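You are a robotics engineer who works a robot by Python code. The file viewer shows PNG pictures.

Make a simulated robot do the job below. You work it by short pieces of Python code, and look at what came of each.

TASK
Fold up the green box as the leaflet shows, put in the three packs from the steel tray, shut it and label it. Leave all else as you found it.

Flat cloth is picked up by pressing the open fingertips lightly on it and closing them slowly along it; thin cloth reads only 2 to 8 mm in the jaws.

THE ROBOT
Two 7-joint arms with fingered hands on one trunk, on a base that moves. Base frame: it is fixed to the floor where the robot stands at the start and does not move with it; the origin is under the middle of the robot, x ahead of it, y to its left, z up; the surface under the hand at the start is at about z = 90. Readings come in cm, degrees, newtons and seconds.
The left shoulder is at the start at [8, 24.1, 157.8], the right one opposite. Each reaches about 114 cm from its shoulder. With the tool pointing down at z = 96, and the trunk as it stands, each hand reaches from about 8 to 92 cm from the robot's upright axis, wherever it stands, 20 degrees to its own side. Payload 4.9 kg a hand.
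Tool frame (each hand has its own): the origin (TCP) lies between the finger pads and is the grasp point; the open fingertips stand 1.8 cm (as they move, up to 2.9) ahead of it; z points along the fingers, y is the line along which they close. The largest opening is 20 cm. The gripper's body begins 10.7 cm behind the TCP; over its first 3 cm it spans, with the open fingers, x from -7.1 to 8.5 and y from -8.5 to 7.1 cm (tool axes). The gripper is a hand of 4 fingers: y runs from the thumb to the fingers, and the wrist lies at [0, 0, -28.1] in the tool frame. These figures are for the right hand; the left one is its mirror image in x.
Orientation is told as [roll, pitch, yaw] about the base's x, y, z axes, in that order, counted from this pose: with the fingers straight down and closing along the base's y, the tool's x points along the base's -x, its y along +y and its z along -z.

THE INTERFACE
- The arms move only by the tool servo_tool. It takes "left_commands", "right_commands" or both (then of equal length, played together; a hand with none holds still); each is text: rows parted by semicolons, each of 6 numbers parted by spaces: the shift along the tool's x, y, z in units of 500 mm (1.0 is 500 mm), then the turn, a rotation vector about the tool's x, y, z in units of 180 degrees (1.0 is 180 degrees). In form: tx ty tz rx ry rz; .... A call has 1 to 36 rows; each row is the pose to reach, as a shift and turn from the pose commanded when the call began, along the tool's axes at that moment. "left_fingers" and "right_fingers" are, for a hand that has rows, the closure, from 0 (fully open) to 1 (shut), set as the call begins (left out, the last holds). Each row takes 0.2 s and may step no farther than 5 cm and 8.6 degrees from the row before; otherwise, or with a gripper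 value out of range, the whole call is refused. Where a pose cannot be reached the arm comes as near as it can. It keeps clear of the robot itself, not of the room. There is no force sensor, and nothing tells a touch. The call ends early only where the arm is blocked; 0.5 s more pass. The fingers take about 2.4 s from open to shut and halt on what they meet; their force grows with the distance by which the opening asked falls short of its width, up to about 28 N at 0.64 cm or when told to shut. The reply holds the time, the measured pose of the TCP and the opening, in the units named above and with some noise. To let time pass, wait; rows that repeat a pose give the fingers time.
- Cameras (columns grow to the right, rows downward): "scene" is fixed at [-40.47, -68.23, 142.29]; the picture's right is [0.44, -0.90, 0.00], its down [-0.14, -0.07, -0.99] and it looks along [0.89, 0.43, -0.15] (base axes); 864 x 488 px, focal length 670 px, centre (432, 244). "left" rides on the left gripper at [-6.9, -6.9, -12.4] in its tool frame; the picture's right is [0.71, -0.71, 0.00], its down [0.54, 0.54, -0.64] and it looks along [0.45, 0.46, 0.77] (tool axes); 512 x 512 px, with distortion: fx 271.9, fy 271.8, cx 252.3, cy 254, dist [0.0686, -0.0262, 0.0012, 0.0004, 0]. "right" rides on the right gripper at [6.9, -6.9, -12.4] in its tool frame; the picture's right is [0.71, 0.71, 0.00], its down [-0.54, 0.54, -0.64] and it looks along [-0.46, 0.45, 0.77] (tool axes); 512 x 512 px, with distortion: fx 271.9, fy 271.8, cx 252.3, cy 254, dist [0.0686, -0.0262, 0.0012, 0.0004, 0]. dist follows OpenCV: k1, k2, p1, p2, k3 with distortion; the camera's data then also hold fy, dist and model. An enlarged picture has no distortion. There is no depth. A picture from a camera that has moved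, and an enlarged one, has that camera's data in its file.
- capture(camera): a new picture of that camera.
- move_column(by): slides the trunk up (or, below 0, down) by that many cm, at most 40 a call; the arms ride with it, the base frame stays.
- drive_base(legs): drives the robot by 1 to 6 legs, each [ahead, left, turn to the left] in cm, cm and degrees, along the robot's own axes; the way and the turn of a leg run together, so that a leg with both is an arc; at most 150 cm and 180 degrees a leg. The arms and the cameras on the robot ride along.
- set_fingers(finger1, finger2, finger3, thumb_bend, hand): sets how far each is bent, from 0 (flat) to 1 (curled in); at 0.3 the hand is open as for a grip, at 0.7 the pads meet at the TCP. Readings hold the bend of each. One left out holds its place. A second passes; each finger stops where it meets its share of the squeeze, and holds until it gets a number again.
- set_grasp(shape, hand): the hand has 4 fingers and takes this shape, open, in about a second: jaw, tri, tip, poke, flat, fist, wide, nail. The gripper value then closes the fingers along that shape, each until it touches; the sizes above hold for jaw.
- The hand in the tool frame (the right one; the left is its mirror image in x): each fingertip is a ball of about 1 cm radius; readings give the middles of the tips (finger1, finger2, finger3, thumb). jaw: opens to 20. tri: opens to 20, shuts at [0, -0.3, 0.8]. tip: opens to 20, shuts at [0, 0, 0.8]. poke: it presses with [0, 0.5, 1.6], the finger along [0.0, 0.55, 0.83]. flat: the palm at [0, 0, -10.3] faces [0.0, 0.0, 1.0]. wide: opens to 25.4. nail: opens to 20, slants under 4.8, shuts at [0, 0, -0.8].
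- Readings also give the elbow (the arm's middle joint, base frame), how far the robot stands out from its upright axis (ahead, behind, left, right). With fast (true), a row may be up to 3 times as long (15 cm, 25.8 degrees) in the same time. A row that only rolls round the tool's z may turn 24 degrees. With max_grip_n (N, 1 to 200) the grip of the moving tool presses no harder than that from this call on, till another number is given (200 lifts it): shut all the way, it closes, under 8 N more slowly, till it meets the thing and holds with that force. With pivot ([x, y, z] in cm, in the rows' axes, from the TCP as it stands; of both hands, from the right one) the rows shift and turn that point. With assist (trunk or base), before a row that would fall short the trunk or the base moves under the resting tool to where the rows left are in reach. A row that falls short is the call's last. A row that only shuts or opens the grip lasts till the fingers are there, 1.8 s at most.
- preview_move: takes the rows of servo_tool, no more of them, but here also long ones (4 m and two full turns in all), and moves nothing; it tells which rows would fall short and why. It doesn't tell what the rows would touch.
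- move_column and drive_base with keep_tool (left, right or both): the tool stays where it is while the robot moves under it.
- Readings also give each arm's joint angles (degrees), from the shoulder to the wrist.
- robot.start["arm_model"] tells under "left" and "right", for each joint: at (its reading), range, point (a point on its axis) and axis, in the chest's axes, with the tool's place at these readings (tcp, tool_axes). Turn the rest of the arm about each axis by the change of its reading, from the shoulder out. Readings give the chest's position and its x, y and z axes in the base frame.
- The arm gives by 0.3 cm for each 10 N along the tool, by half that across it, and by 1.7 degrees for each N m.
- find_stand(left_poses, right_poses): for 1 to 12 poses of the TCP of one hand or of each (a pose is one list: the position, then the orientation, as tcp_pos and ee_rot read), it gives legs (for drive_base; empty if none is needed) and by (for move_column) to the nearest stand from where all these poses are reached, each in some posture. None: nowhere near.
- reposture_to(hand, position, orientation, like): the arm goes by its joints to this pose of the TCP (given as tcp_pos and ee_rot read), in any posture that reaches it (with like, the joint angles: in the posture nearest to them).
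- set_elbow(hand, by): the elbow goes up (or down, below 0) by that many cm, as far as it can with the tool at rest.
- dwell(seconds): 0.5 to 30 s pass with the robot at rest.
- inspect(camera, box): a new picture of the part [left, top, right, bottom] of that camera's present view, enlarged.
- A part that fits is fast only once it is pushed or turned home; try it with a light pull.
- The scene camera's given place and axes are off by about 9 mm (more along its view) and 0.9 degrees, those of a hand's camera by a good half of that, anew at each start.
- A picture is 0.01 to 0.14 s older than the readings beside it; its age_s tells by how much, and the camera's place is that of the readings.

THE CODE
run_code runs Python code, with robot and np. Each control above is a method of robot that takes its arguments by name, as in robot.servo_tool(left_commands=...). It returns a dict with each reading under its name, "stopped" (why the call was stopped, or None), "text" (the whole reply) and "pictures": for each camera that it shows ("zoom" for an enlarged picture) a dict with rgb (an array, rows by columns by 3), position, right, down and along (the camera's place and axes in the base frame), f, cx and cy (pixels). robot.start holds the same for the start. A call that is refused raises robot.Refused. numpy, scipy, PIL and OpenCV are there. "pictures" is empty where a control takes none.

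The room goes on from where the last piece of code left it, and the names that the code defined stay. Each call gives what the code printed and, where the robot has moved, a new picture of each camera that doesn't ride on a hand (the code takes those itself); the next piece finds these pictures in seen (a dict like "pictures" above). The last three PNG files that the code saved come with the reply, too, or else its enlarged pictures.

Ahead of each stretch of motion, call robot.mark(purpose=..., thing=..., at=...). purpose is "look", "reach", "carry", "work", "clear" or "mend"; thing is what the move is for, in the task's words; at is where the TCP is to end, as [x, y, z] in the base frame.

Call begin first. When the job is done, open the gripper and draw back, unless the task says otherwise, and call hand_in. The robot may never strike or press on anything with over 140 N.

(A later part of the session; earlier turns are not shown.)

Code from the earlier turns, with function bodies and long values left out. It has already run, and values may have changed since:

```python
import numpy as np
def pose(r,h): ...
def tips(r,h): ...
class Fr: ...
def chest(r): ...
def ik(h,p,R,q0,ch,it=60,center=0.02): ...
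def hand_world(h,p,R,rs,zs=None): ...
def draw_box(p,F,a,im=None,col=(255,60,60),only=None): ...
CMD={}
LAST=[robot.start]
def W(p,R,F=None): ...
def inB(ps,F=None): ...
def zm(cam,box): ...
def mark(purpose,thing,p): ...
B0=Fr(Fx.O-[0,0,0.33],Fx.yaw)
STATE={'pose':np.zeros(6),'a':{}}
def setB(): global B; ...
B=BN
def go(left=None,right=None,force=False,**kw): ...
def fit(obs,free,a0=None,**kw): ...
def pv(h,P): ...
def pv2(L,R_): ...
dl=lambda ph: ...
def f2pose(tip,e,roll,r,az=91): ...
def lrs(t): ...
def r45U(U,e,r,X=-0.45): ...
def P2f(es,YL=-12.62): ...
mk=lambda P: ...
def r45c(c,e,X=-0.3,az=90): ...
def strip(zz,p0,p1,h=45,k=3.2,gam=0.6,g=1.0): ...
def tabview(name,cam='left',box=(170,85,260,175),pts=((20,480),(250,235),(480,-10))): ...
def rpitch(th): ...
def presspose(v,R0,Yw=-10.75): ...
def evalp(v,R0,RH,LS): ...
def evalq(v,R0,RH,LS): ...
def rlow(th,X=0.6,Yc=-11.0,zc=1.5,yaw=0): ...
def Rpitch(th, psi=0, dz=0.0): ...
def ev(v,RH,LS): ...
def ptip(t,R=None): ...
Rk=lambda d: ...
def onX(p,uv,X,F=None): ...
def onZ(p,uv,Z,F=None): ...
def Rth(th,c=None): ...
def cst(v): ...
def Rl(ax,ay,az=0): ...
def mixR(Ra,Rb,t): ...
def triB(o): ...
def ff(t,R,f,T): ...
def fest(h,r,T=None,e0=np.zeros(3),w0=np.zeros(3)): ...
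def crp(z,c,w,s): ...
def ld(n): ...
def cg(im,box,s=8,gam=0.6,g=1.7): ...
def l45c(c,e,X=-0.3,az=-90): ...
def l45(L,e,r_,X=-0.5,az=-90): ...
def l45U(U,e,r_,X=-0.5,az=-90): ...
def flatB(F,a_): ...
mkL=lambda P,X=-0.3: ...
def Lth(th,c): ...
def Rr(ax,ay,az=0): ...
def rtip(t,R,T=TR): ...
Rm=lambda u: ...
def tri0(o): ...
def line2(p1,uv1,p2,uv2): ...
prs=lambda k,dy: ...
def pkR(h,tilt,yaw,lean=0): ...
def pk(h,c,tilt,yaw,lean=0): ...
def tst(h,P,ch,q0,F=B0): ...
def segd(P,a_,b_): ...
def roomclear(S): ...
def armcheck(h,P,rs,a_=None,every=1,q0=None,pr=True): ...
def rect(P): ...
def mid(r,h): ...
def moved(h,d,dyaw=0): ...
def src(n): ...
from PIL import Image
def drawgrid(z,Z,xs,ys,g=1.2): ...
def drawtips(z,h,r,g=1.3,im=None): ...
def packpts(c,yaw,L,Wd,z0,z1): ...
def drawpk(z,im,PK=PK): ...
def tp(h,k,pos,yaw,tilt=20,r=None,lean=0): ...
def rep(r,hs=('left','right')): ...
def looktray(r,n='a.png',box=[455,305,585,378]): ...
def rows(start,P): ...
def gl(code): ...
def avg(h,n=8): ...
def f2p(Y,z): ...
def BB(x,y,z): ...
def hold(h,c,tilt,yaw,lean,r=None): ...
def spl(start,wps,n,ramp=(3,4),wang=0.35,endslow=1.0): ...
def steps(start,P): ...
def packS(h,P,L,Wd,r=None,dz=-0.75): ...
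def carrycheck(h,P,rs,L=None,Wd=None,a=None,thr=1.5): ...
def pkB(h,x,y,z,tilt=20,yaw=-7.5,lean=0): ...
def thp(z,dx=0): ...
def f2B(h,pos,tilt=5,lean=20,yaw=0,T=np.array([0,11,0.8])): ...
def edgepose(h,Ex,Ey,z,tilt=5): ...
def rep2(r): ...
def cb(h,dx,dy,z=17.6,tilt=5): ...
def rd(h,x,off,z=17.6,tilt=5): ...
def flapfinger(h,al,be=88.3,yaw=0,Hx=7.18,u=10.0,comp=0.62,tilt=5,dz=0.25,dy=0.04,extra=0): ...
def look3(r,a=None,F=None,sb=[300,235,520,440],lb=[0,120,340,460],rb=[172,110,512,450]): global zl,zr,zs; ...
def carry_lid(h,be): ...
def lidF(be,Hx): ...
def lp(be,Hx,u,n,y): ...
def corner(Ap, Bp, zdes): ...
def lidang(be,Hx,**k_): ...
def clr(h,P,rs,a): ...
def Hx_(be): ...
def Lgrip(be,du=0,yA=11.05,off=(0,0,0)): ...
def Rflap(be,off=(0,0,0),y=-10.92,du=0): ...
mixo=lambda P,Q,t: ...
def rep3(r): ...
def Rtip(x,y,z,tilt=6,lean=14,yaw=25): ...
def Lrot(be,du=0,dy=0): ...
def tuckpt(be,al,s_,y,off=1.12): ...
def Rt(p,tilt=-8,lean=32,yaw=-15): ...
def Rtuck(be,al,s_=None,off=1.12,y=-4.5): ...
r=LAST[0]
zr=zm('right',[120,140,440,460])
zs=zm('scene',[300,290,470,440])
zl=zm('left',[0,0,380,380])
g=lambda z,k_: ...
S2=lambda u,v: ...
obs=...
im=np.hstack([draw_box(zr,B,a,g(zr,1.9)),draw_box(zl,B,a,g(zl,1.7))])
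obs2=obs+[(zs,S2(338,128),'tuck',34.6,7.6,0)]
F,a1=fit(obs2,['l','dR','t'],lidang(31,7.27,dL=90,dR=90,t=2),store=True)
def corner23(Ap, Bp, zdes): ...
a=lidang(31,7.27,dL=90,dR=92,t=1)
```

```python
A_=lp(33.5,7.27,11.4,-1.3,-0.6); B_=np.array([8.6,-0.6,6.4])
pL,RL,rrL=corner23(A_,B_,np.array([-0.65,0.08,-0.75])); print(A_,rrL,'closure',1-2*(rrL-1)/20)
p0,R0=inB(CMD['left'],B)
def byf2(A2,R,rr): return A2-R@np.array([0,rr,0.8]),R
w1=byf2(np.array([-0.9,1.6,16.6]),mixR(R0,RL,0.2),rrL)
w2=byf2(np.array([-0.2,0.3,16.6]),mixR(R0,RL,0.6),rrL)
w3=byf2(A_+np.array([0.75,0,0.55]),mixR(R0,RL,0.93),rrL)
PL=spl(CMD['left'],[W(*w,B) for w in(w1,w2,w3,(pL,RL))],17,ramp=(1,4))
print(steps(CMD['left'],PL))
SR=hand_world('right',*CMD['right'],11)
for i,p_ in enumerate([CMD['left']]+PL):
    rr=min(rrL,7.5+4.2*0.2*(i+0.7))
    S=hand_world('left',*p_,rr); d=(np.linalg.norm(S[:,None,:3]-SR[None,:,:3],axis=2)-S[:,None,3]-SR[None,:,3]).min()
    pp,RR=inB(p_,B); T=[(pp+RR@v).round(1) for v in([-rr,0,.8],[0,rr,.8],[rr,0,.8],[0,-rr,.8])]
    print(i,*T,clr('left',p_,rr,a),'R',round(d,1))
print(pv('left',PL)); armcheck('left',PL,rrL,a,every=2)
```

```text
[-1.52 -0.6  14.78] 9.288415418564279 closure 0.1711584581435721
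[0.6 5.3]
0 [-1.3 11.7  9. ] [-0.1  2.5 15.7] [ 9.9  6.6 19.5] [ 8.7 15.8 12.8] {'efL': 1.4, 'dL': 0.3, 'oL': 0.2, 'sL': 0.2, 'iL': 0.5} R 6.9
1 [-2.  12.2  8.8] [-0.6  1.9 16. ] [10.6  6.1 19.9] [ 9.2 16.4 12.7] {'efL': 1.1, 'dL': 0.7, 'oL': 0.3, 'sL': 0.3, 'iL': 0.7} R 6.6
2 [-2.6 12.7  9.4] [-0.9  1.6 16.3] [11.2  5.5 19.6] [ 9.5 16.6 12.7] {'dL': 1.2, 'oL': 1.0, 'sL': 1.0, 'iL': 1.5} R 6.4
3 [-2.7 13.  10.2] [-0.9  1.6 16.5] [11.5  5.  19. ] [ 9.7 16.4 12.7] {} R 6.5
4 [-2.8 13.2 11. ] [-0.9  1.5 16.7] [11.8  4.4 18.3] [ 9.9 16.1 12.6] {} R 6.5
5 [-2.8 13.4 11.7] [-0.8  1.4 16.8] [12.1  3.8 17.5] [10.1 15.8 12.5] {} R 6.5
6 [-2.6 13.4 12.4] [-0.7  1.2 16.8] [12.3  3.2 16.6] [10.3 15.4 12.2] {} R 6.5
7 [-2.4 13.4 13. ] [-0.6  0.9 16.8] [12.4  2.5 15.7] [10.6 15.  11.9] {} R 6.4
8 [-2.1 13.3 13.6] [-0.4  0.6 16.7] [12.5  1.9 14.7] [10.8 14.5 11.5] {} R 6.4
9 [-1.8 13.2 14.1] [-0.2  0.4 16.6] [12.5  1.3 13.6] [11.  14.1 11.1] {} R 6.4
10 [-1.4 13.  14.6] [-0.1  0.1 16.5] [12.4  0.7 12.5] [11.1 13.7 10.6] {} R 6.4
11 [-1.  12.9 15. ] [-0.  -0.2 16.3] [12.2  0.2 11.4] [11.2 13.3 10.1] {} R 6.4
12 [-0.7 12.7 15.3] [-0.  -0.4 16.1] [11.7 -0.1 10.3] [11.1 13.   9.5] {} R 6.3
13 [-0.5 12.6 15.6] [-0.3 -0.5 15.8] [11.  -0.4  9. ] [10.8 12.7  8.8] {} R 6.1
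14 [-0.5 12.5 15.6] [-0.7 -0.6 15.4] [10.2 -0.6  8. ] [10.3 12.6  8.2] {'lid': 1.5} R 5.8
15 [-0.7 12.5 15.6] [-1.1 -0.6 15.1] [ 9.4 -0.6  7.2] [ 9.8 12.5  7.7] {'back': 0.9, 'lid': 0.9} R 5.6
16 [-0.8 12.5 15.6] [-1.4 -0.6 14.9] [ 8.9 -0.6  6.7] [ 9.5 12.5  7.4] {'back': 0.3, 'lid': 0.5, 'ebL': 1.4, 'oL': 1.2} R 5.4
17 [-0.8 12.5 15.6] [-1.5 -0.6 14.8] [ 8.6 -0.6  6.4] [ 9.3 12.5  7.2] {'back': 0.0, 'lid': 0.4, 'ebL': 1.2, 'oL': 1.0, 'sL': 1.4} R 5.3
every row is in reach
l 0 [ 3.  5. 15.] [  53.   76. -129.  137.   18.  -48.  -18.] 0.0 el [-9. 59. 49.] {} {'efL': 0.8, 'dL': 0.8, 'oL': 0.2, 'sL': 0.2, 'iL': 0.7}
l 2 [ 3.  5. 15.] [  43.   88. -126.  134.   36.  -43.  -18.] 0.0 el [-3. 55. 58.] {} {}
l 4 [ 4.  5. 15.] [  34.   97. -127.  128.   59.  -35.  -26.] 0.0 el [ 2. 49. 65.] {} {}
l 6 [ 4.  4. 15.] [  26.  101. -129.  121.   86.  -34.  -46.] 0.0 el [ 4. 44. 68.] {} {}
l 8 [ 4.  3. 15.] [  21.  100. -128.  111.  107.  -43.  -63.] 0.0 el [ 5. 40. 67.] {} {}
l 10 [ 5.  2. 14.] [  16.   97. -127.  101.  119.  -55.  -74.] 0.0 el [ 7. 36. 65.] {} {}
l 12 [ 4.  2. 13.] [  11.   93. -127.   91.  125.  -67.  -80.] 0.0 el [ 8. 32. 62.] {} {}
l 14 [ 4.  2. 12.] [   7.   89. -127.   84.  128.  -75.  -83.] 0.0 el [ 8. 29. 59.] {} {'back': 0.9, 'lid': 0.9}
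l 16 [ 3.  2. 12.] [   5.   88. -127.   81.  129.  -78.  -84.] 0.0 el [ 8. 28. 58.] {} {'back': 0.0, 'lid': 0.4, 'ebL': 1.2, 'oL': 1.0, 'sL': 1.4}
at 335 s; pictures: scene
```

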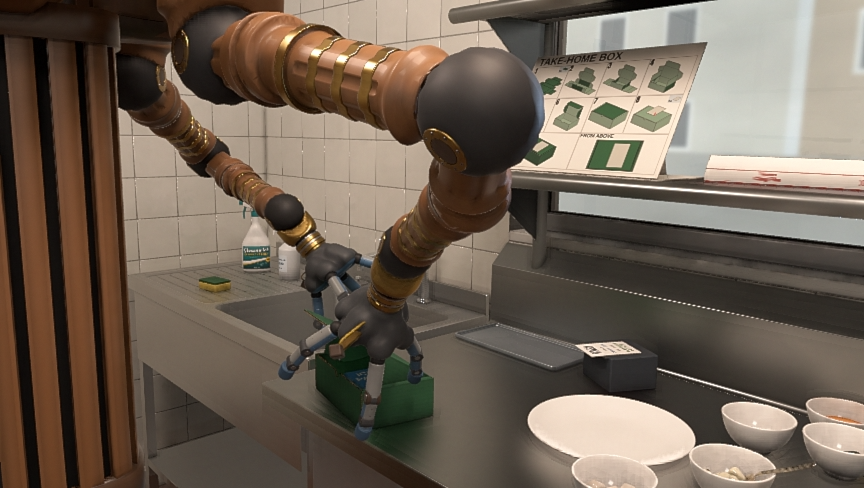

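```python
for uv in[(203,221),(240,216),(288,158),(283,152),(186,146)]: print(uv,onZ(zr,uv,4.0).round(1))
for uv in[(598,545),(610,538),(750,515),(720,640)]: print(uv,onZ(zs,S2(*uv),4.0).round(1))
for uv in[(290,140),(306,151),(287,148),(276,146)]: print('notch',uv,onZ(zr,uv,7.5).round(1))
def Ept(be,al,y=0): return tuckpt(be,al,6.55,y,0.0)
def ball(be,al,y,phi=42,gap=0.0):
    ph=np.radians(phi); return tuckpt(be,al,6.55,y,0.12)+(1.0+gap)*np.array([-np.cos(ph),0,np.sin(ph)])
print(Ept(33.5,-1),ball(33.5,-1,-1.2,42,0.7))
cur=B.b(CMD['right'][0]+CMD['right'][1]@np.array([0,11,.8])); print(cur)
wp=[Rt((-7.2,-3.9,18.7),-9,33.5,-9),Rt((-7.7,-2.9,20.0),-10,36,-7),Rt((-9.6,-1.7,20.8),-10,38,-5),Rt(ball(33.5,-1,-1.2,42,0.7),-10,38,-5)]
PR=spl(CMD['right'],wp,9,ramp=(2,2)); print(steps(CMD['right'],PR))
a2=lidang(33.5,7.27,dL=90,dR=92,t=-1); SL=hand_world('left',*PL[-1],rrL)
for i,p_ in enumerate(PR):
    S=hand_world('right',*p_,11); d=(np.linalg.norm(S[:,None,:3]-SL[None,:,:3],axis=2)-S[:,None,3]-SL[None,:,3]).min()
    print(i,B.b(p_[0]+p_[1]@np.array([0,11,.8])).round(1),clr('right',p_,11,a2),round(d,1))
armcheck('right',PR,11,a2,every=2); print(pv('right',PR))
```

```text
(203, 221) [4.9 2.5 4. ]
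(240, 216) [4.6 7.3 4. ]
(288, 158) [-3.3  6.6  4. ]
(283, 152) [-3.9  5.2  4. ]
(186, 146) [-3.6 -5.5  4. ]
(598, 545) [-2.8  7.   4. ]
(610, 538) [-2.2  7.4  4. ]
(750, 515) [2.5 7.3 4. ]
(720, 640) [-2.7 -1.9  4. ]
notch (290, 140) [-7.9 -1.8  7.5]
notch (306, 151) [-7.2  1.   7.5]
notch (287, 148) [-7.2 -1.4  7.5]
notch (276, 146) [-7.3 -2.7  7.5]
[-9.68  0.   18.75] [-10.87  -1.2   19.99]
[-7.63 -4.1  17.65]
[1.  1.7]
0 [-7.5 -4.1 18. ] {'tuck': -0.7} 5.3
1 [-7.2 -3.9 18.6] {'tuck': -0.1} 5.3
2 [-7.3 -3.4 19.4] {'tuck': 0.6} 5.6
3 [-7.8 -2.8 20.1] {'lid': 1.3, 'tuck': 0.8, 'dR': 1.3} 6.1
4 [-8.5 -2.2 20.6] {'lid': 0.5, 'tuck': 0.8, 'dR': 0.5} 6.9
5 [-9.4 -1.8 20.8] {'lid': -0.1, 'tuck': 0.7, 'dR': -0.1} 7.7
6 [-10.2  -1.5  20.5] {'lid': -0.1, 'tuck': 0.4, 'dR': -0.5} 8.1
7 [-10.6  -1.3  20.2] {'lid': 0.1, 'tuck': 0.3, 'dR': -0.6} 8.3
8 [-10.9  -1.2  20. ] {'lid': 0.3, 'tuck': 0.3, 'dR': -0.7} 8.3
r 0 [-13. -16.  13.] [  84.   85. -139.  142.   63.  -35.  -13.] 0.0 el [-29. -65.  55.] {} {'tuck': -0.7}
r 2 [-13. -15.  14.] [  83.   87. -139.  142.   65.  -32.  -13.] 0.0 el [-28. -65.  56.] {} {'tuck': 0.6}
r 4 [-14. -14.  15.] [  83.   86. -139.  143.   67.  -31.  -16.] 0.0 el [-28. -65.  56.] {} {'lid': 0.5, 'tuck': 0.8, 'dR': 0.5}
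r 6 [-15. -13.  14.] [  85.   83. -140.  144.   65.  -34.  -18.] 0.0 el [-30. -65.  54.] {} {'lid': -0.1, 'tuck': 0.4, 'dR': -0.5}
r 8 [-16. -12.  14.] [  87.   81. -140.  144.   64.  -37.  -19.] 0.0 el [-31. -65.  52.] {} {'lid': 0.3, 'tuck': 0.3, 'dR': -0.7}
every row is in reach
at 335 s; pictures: scene
```

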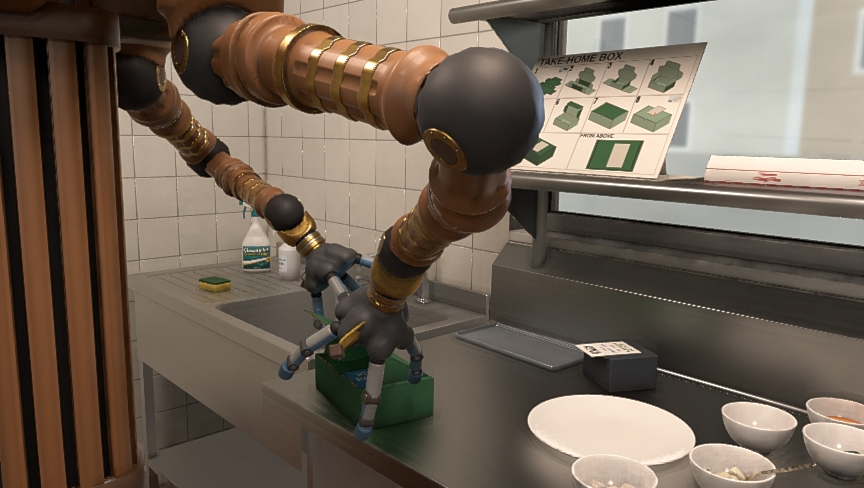

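```python
def ballp(be,al,y,gap=0.0,phi0=42):
    ph=min(phi0,90+be-al)
    if ph>=phi0: return ball(be,al,y,phi0,gap)
    return tuckpt(be,al,6.55-np.radians(phi0-ph)*1.0,y,1.12+gap)
q0=np.array(LAST[0]['right_joint angles']); ch=chest(LAST[0])
for y,yaw,lean,tilt in[(-2.6,-10,38,-10),(-2.6,-10,36,-8),(-2.4,-12,36,-6),(-3.0,-8,36,-8)]:
    print(y,yaw,lean,tilt)
    for al,gap in[(-1,1.2),(-1,0),(30,0),(60,0),(90,0),(105,0)]:
        f=max(al,0)/105; c=ballp(33.5,al,y,gap); p_=Rt(c,tilt+(-8-tilt)*f,lean+(24-lean)*f,yaw+(-15-yaw)*f)
        o=ik('right',*p_,q0,ch,it=80,center=0.0); aa=lidang(33.5,7.27,dL=90,dR=92,t=al)
        S=hand_world('right',*p_,11); d=(np.linalg.norm(S[:,None,:3]-SL[None,:,:3],axis=2)-S[:,None,3]-SL[None,:,3]).min()
        T=B.b(p_[0]+np.array([[11,0,.8],[-11,0,.8],[0,-11,.8]])@p_[1].T)
        print('  ',al,c.round(1),'q4',o[0][3].round(0),round(o[1],2),clr('right',p_,11,aa),round(d,1),'f3',T[1].round(1),'thB0',B0.b(B.w(T[2])).round(1))
```

```text
-2.6 -10 38 -10
   -1 [-11.2  -2.6  20.3] q4 146.0 0.0 {'tuck': 0.8, 'dR': 1.4} 9.1 f3 [ -3.2 -12.8  11.7] thB0 [-20.8 -20.8   7. ]
   -1 [-10.4  -2.6  19.5] q4 145.0 0.0 {'tuck': -0.4, 'dR': 1.4} 7.9 f3 [ -2.3 -12.8  10.9] thB0 [-19.9 -20.9   6.2]
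   30 [-11.6  -2.6  16.2] q4 145.0 0.0 {'tuck': -0.3, 'oR': 1.1, 'sR': 1.1} 8.0 f3 [ -3.7 -13.5   8.4] thB0 [-21.4 -21.5   4.1]
   60 [-10.9  -2.6  12.9] q4 143.0 0.0 {'tuck': -0.3} 7.5 f3 [ -3.3 -14.1   5.8] thB0 [-21.2 -22.2   2. ]
   90 [-8.7 -2.6 10.3] q4 140.0 0.0 {'tuck': -0.2} 5.9 f3 [ -1.3 -14.7   4. ] thB0 [-19.4 -23.1   0.8]
   105 [-7.3 -2.6  9.6] q4 139.0 0.0 {'front': 0.8, 'tuck': -0.2} 4.9 f3 [  0.  -15.    3.6] thB0 [-18.2 -23.5   0.7]
-2.6 -10 36 -8
   -1 [-11.2  -2.6  20.3] q4 147.0 1.09 {'tuck': 0.8} 9.1 f3 [ -2.9 -13.1  12.4] thB0 [-20.4 -21.4   7.5]
   -1 [-10.4  -2.6  19.5] q4 146.0 0.0 {'tuck': -0.4} 7.9 f3 [ -2.1 -13.1  11.6] thB0 [-19.5 -21.5   6.7]
   30 [-11.6  -2.6  16.2] q4 146.0 0.0 {'tuck': -0.3, 'oR': 1.4, 'sR': 1.4} 8.0 f3 [ -3.5 -13.7   8.8] thB0 [-21.2 -21.9   4.5]
   60 [-10.9  -2.6  12.9] q4 143.0 0.0 {'tuck': -0.3} 7.5 f3 [ -3.2 -14.2   6.1] thB0 [-21.1 -22.5   2.3]
   90 [-8.7 -2.6 10.3] q4 140.0 0.0 {'tuck': -0.2} 5.9 f3 [ -1.3 -14.7   4.1] thB0 [-19.4 -23.2   0.9]
   105 [-7.3 -2.6  9.6] q4 139.0 0.0 {'front': 0.8, 'tuck': -0.2} 4.9 f3 [  0.  -15.    3.6] thB0 [-18.2 -23.5   0.7]
-2.4 -12 36 -6
   -1 [-11.2  -2.4  20.3] q4 147.0 2.7 {'tuck': 0.8} 9.0 f3 [ -3.1 -13.2  12.7] thB0 [-20.5 -21.1   7.5]
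   -1 [-10.4  -2.4  19.5] q4 147.0 0.84 {'tuck': -0.4} 7.9 f3 [ -2.2 -13.2  11.9] thB0 [-19.6 -21.2   6.7]
   30 [-11.6  -2.4  16.2] q4 147.0 0.0 {'tuck': -0.3} 8.0 f3 [ -3.6 -13.7   9.1] thB0 [-21.3 -21.6   4.5]
   60 [-10.9  -2.4  12.9] q4 144.0 0.0 {'tuck': -0.3} 7.4 f3 [ -3.3 -14.2   6.2] thB0 [-21.2 -22.2   2.3]
   90 [-8.7 -2.4 10.3] q4 141.0 0.0 {'tuck': -0.2} 5.9 f3 [ -1.3 -14.6   4.1] thB0 [-19.4 -22.9   0.9]
   105 [-7.3 -2.4  9.6] q4 139.0 0.0 {'front': 0.8, 'tuck': -0.2} 4.8 f3 [  0.  -14.8   3.6] thB0 [-18.2 -23.3   0.7]
-3.0 -8 36 -8
   -1 [-11.2  -3.   20.3] q4 147.0 0.07 {'tuck': 0.8} 9.2 f3 [ -2.6 -13.2  12.4] thB0 [-19.8 -22.    7.5]
   -1 [-10.4  -3.   19.5] q4 145.0 0.0 {'tuck': -0.4} 8.0 f3 [ -1.7 -13.2  11.6] thB0 [-19.  -22.1   6.7]
   30 [-11.6  -3.   16.2] q4 145.0 0.0 {'tuck': -0.3} 8.1 f3 [ -3.2 -13.9   8.8] thB0 [-20.8 -22.5   4.5]
   60 [-10.9  -3.   12.9] q4 143.0 0.0 {'tuck': -0.3} 7.6 f3 [ -3.  -14.5   6.1] thB0 [-20.9 -23.    2.3]
   90 [-8.7 -3.  10.3] q4 140.0 0.0 {'tuck': -0.2} 6.1 f3 [ -1.2 -15.1   4.1] thB0 [-19.4 -23.6   0.9]
   105 [-7.3 -3.   9.6] q4 139.0 0.0 {'front': 0.8, 'tuck': -0.2} 5.1 f3 [  0.  -15.4   3.6] thB0 [-18.3 -23.9   0.7]
at 335 s; pictures: none, as the robot has not moved
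```

```python
YB=-3.0
def Rb(c,al): 
    f=max(al,0)/105; return Rt(c,-10+2*f,38-14*f,-7-8*f)
wp=[Rt((-7.2,-4.0,18.7),-9,33.5,-9.5),Rt((-7.7,-3.6,20.0),-10,36.5,-8),Rt((-9.6,-3.2,20.8),-10,38,-7),Rb(ball(33.5,-1,YB,42,0.8),0)]
PR=spl(CMD['right'],wp,9,ramp=(2,2))
for i,p_ in enumerate(PR): print(i,B.b(p_[0]+p_[1]@np.array([0,11,.8])).round(1),clr('right',p_,11,a2))
armcheck('right',PR,11,None,every=2)
PRf=[CMD['right']]*16+PR
print(pv2(PL,PRf))
mark('reach','lid and tuck flap of the green box',PR[-1][0])
r=go(left=PL+[PL[-1]]*(len(PRf)-len(PL)),right=PRf,lf=1-2*(rrL-1)/20,quiet=True)
print(r['stopped'],r['clock'])
for h in('left','right'): print(h,np.round(B.b(tips(r,h)),2),r[h+'_joint angles'],(inB(pose(r,h),B)[0]-inB(CMD[h],B)[0]).round(2))
def look4(rb=[120,140,440,460],lb=[0,0,512,512],sb=[300,290,470,440],a=None):
    global zl,zr,zs
    zr=zm('right',rb); zs=zm('scene',sb); zl=zm('left',lb)
    d=lambda z,k_: draw_box(z,B,a,g(z,k_)) if a else g(z,k_)
    Image.fromarray(np.hstack([d(zr,1.9),d(zl,1.7)])).resize((1792,896),Image.LANCZOS).save('b.png')
    Image.fromarray(d(zs,1.7)).resize((1728,976),Image.LANCZOS).save('a.png')
look4()
```

```text
0 [-7.5 -4.1 18. ] {'tuck': -0.8}
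1 [-7.2 -4.  18.5] {'tuck': -0.1}
2 [-7.4 -3.8 19.5] {'tuck': 0.6}
3 [-7.9 -3.5 20.2] {'tuck': 0.8}
4 [-8.7 -3.3 20.6] {'tuck': 0.8}
5 [-9.6 -3.2 20.8] {'tuck': 0.7}
6 [-10.3  -3.1  20.5] {'tuck': 0.5, 'dR': 1.5}
7 [-10.7  -3.   20.2] {'tuck': 0.4, 'dR': 1.4}
8 [-10.9  -3.   20.1] {'tuck': 0.4, 'dR': 1.4}
r 0 [-13. -16.  13.] [  84.   85. -139.  142.   63.  -35.  -13.] 0.0 el [-29. -65.  55.] {} 
r 2 [-13. -15.  14.] [  84.   86. -139.  142.   65.  -32.  -14.] 0.0 el [-29. -65.  56.] {} 
r 4 [-14. -15.  15.] [  86.   86. -139.  143.   67.  -32.  -18.] 0.0 el [-30. -65.  56.] {} 
r 6 [-16. -14.  14.] [  90.   83. -140.  144.   66.  -35.  -21.] 0.0 el [-33. -65.  53.] {} 
r 8 [-16. -14.  14.] [  92.   81. -141.  145.   66.  -37.  -22.] 0.0 el [-35. -65.  52.] {} 
every row is in reach
None 341.0
left [[-0.8  12.27 15.64]
 [-1.26 -0.67 14.79]
 [ 8.75 -0.59  6.58]
 [ 9.34 12.35  7.25]] [8.3, 83.7, -122.0, 82.1, 122.3, -80.6, -80.5] [ 0.17 -0.12  0.04]
right [[-23.84 -10.25  15.24]
 [-10.79  -3.06  20.02]
 [ -2.38 -12.88  11.47]
 [-15.22 -19.99   6.75]] [89.2, 83.2, -143.8, 144.4, 60.8, -32.8, -17.6] [ 0.11 -0.09 -0.04]
at 341 s; pictures: scene, b.png, a.png
```

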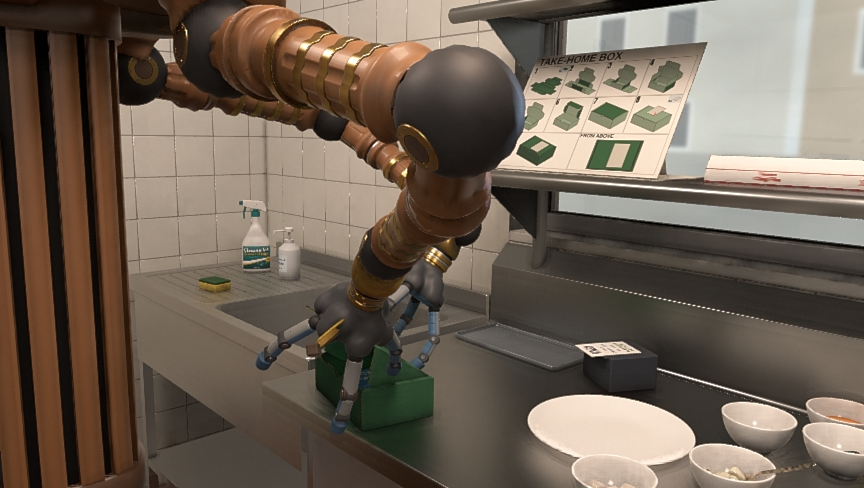

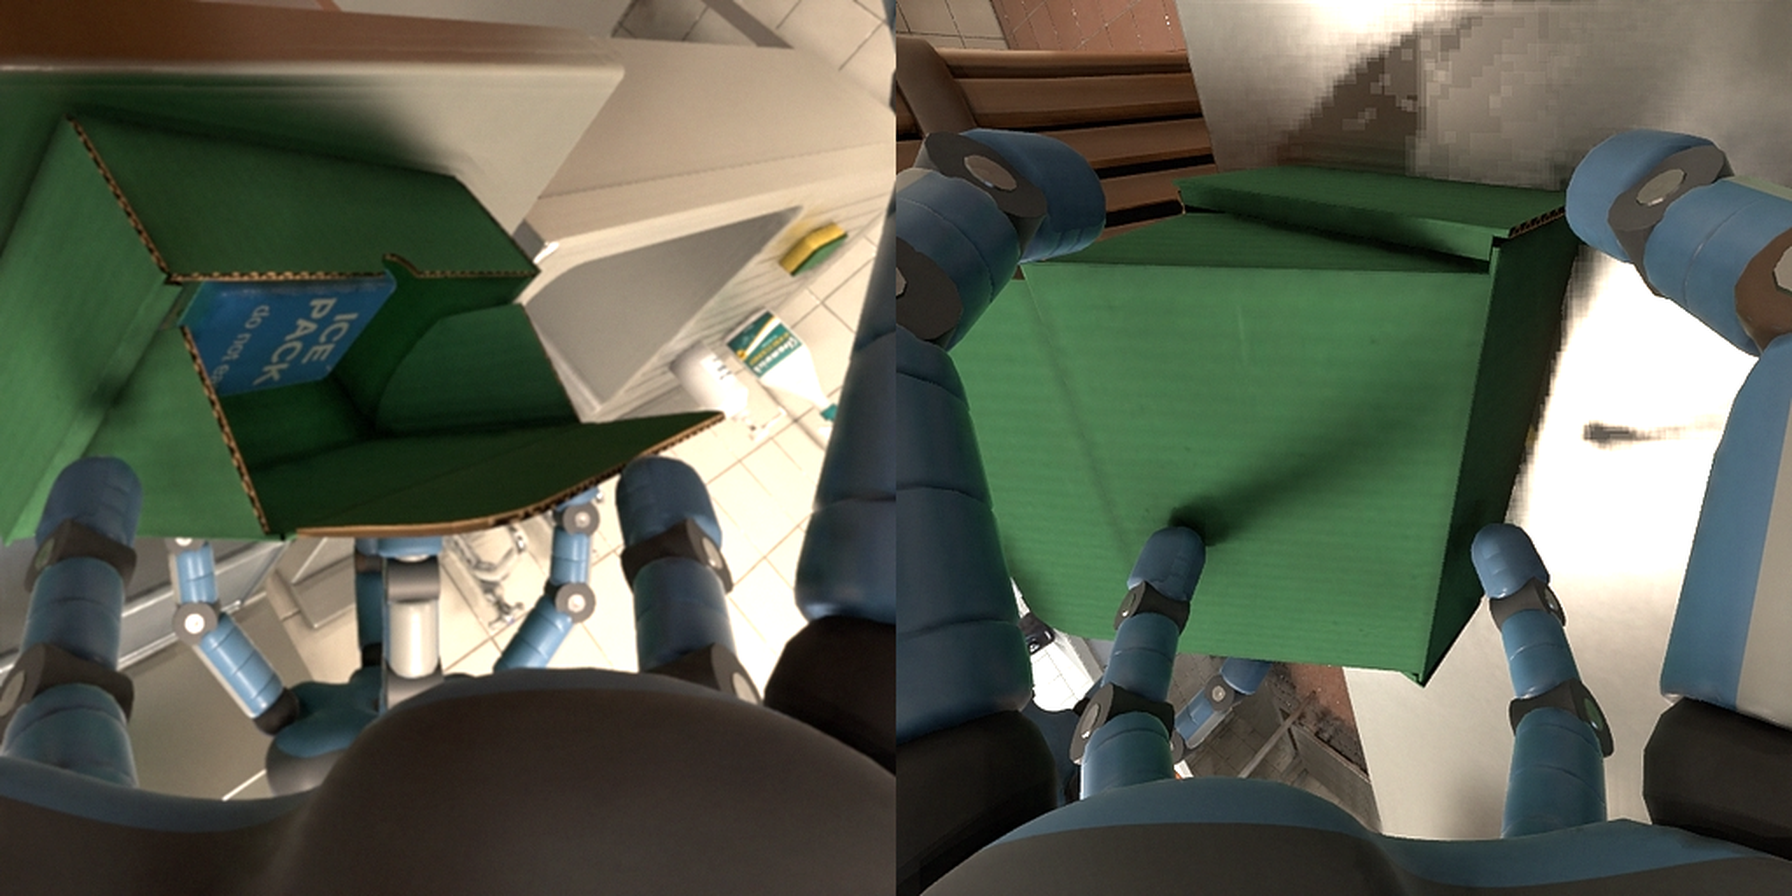

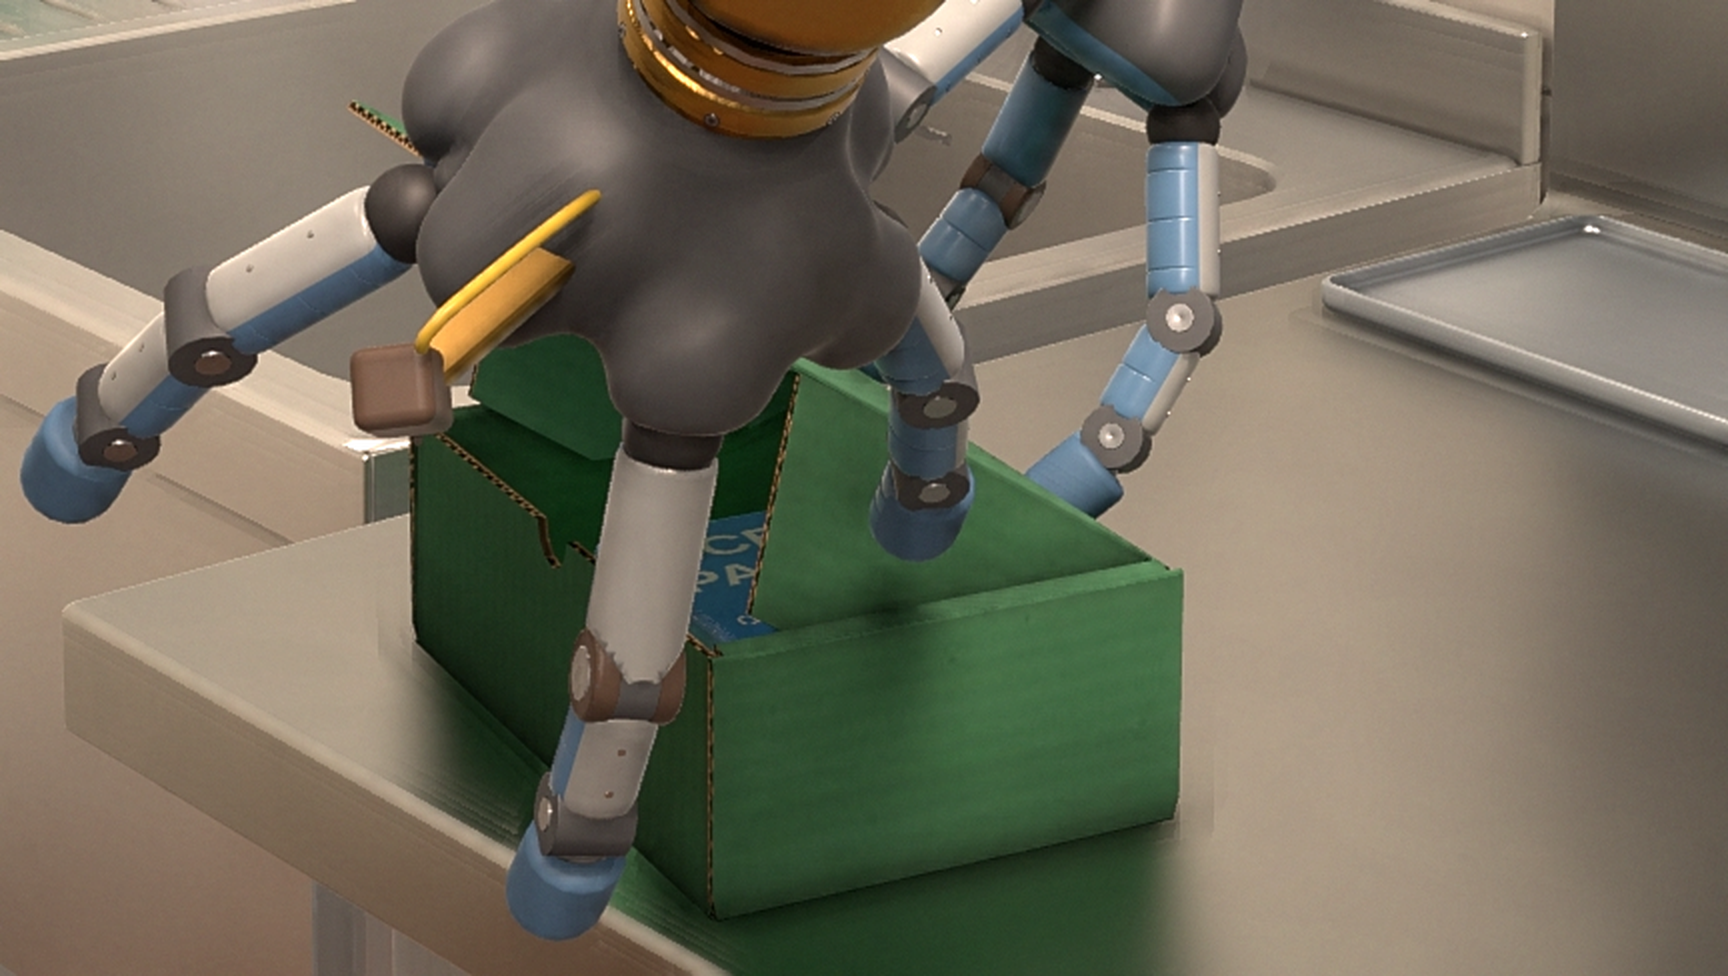

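```python
Rr=lambda u,v:(u/1.75,v/1.75); Ll=lambda u,v:((u-896)/1.75,v/1.75)
obs=[(zr,Rr(171,279),'front',-14.5,-11,0),(zr,Rr(536,272),'front',-14.5,11,0),(zr,Rr(70,119),'front',-7.22,-11,0),(zr,Rr(269,536),'lid',28.1,-10.05,0),(zr,Rr(184,326),'dR',25.2,-16.4,0),(zr,Rr(522,304),'dL',25.2,16.4,0),(zr,Rr(579,421),'lid',28.1,10.05,0),
(zs,S2(716,652),'front',-14.5,-11,0),(zs,S2(416,640),'front',-7.22,11,0),(zs,S2(1170,568),'back',14.3,-11,0),(zs,S2(796,372),'lid',28.1,-10.05,0),(zs,S2(750,612),'dR',25.2,-16.4,0),(zs,S2(350,104),'tuck',34.6,7.6,0),
(zl,Ll(1497,241),'back',14.3,11,0),(zl,Ll(1024,264),'lid',28.1,10.05,0),(zl,Ll(1424,680),'back',14.3,-11,0),(zl,Ll(1185,210),'front',-14.5,11,0)]
F,a1=fit(obs,['l','dR','dL','t'],lidang(34,7.27,dL=90,dR=90,t=-1),store=False); print(180-a1['b']-a1['l'])
F,a1=fit(obs[:7],['l','dR','dL'],lidang(34,7.27,dL=90,dR=90,t=-1),store=False); print(180-a1['b']-a1['l'])
z2=zm('right',[250,230,420,400]); a=lidang(34,7.27,dL=90,dR=92,t=-1)
im=drawtips(z2,'right',r,1.9); im=draw_box(z2,B,a,im); Image.fromarray(np.hstack([g(z2,1.9),im])).resize((1800,900),Image.LANCZOS).save('b.png')
# rays of the tuck's free edge in the X-z plane
for uv in[(500,518),(560,497),(620,465),(700,424)]:
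    o=B.b(zr['position']); P=onZ(zr,Rr(*uv),18.0); d=P-o
    # intersect with cylinder radius 20.4 about the hinge
    from scipy.optimize import brentq
    f=lambda t:np.hypot(*(o+t*d-[7.27,0,7.4])[[0,2]])-20.4
    try:
        ts=np.linspace(0.3,2,60); sg=np.sign([f(t) for t in ts]); i=np.nonzero(np.diff(sg))[0][0]; t=brentq(f,ts[i],ts[i+1]); Q=o+t*d; print(uv,Q.round(2),np.degrees(np.arctan2(Q[2]-7.4,7.27-Q[0])).round(1))
    except Exception as e: print(uv,e)
print(B.b(zr['position']))
```

```text
pose [-1.98 -3.46  0.   -6.17 -0.06  0.03] {'l': (np.float64(58.0), np.float64(0.3)), 'dR': (np.float64(93.0), np.float64(1.3)), 'dL': (np.float64(80.6), np.float64(2.3)), 't': (np.float64(-2.9), np.float64(1.7))} res mm [0.6 2.  0.1 1.3 0.7 1.  4.8 1.7 1.  1.2 2.3 1.1 4.4 3.3 4.4 3.2 8.1]
32.40978513803787
pose [-1.9  -3.61 -0.03 -6.76  0.01 -0.1 ] {'l': (np.float64(58.4), np.float64(0.4)), 'dR': (np.float64(93.5), np.float64(1.4)), 'dL': (np.float64(76.6), np.float64(2.3))} res mm [0.9 1.  0.5 0.8 0.2 0.2 2.6]
31.982352562919324
(500, 518) [-9.96 -8.75 18.32] 32.4
(560, 497) [-9.86 -5.68 18.48] 32.9
(620, 465) [-9.89 -1.57 18.43] 32.7
(700, 424) [-9.92  6.29 18.38] 32.6
[-20.67 -24.63  20.64]
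at 341 s; pictures: b.png
```

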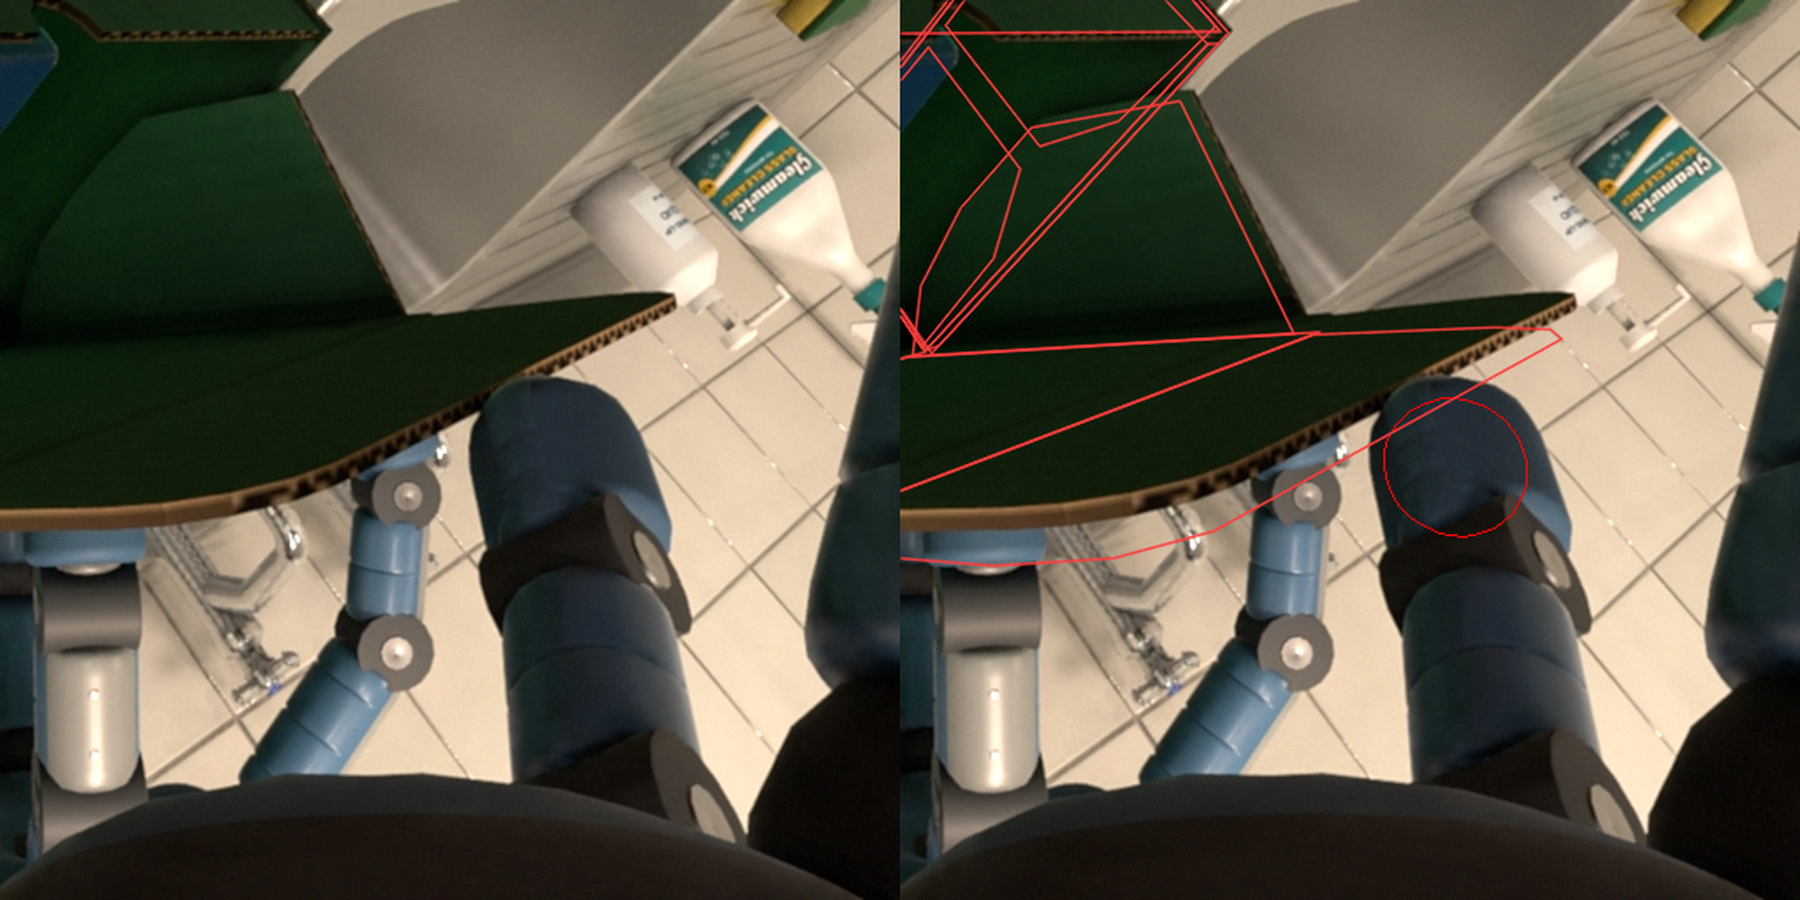

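```python
def ballq(be,al,d,dx=0.28,phi0=38,y=YB):
    c=ballp(be,al,y,0.0,phi0); E=Ept(be,al); u=np.array([7.27,0,7.4])-E; u/=np.linalg.norm(u)
    return c+d*u+np.array([dx,0,0])
cs=[ballq(32.3,-1.5,0.0,0),ballq(32.3,-0.5,0.35,0.25),ballq(33,10,0.8),ballq(33,25,0.85),ballq(33,40,0.7)]
print(np.round(cs,2))
P=spl(CMD['right'],[Rb(c,al) for c,al in zip(cs,(0,0,10,25,40))],14,ramp=(2,2))
print(np.round([B.b(p_[0]+p_[1]@np.array([0,11,.8])) for p_ in P],2)); print(steps(CMD['right'],P))
armcheck('right',P,11,None,every=4)
mark('work','tuck flap of the lid',P[-1][0])
r=go(right=P,quiet=True)
print(r['stopped'],r['clock'])
def st(r):
    for h in('left','right'): print(h,np.round(B.b(tips(r,h)),2).tolist(),(inB(pose(r,h),B)[0]-inB(CMD[h],B)[0]).round(2),fest(h,r))
st(r); look4()
```

```text
[[-10.6   -3.    19.16]
 [-10.12  -3.    18.88]
 [-10.14  -3.    17.83]
 [-10.55  -3.    16.23]
 [-10.71  -3.    14.64]]
[[-10.93  -3.    19.9 ]
 [-10.87  -3.    19.6 ]
 [-10.69  -3.    19.23]
 [-10.31  -2.99  19.01]
 [-10.04  -2.99  18.7 ]
 [-10.06  -2.99  18.17]
 [-10.2   -3.    17.62]
 [-10.34  -3.01  17.12]
 [-10.46  -3.    16.65]
 [-10.56  -3.    16.18]
 [-10.63  -3.    15.68]
 [-10.68  -3.    15.16]
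 [-10.7   -3.    14.81]
 [-10.71  -3.    14.64]]
[0.5 0.7]
r 0 [-16. -14.  14.] [  88.   84. -144.  143.   62.  -32.  -18.] 0.0 el [-32. -65.  54.] {} 
r 4 [-16. -14.  13.] [  87.   83. -144.  141.   62.  -31.  -18.] 0.0 el [-31. -65.  54.] {} 
r 8 [-16. -14.  11.] [  90.   79. -144.  141.   57.  -37.  -16.] 0.0 el [-33. -65.  51.] {} 
r 12 [-17. -14.  10.] [  92.   75. -145.  141.   54.  -42.  -14.] 0.0 el [-35. -64.  48.] {} 
r 13 [-17. -14.   9.] [  92.   75. -145.  141.   53.  -42.  -14.] 0.0 el [-35. -64.  48.] {} 
None 344.2
left [[-0.81, 12.27, 15.62], [-1.25, -0.75, 14.77], [8.74, -0.7, 6.32], [9.36, 12.37, 7.27]] [ 0.15 -0.12  0.01] (array([-7.8,  7.5,  2.3]), array([-0.06,  0.23, -0.21]))
right [[-23.95, -9.96, 10.53], [-10.66, -2.86, 14.75], [-2.61, -13.64, 7.06], [-15.68, -20.66, 2.89]] [0.04 0.16 0.01] (array([-2.6, -9.1, -2.7]), array([-0.23,  0.12, -0.09]))
at 344 s; pictures: scene, b.png, a.png
```

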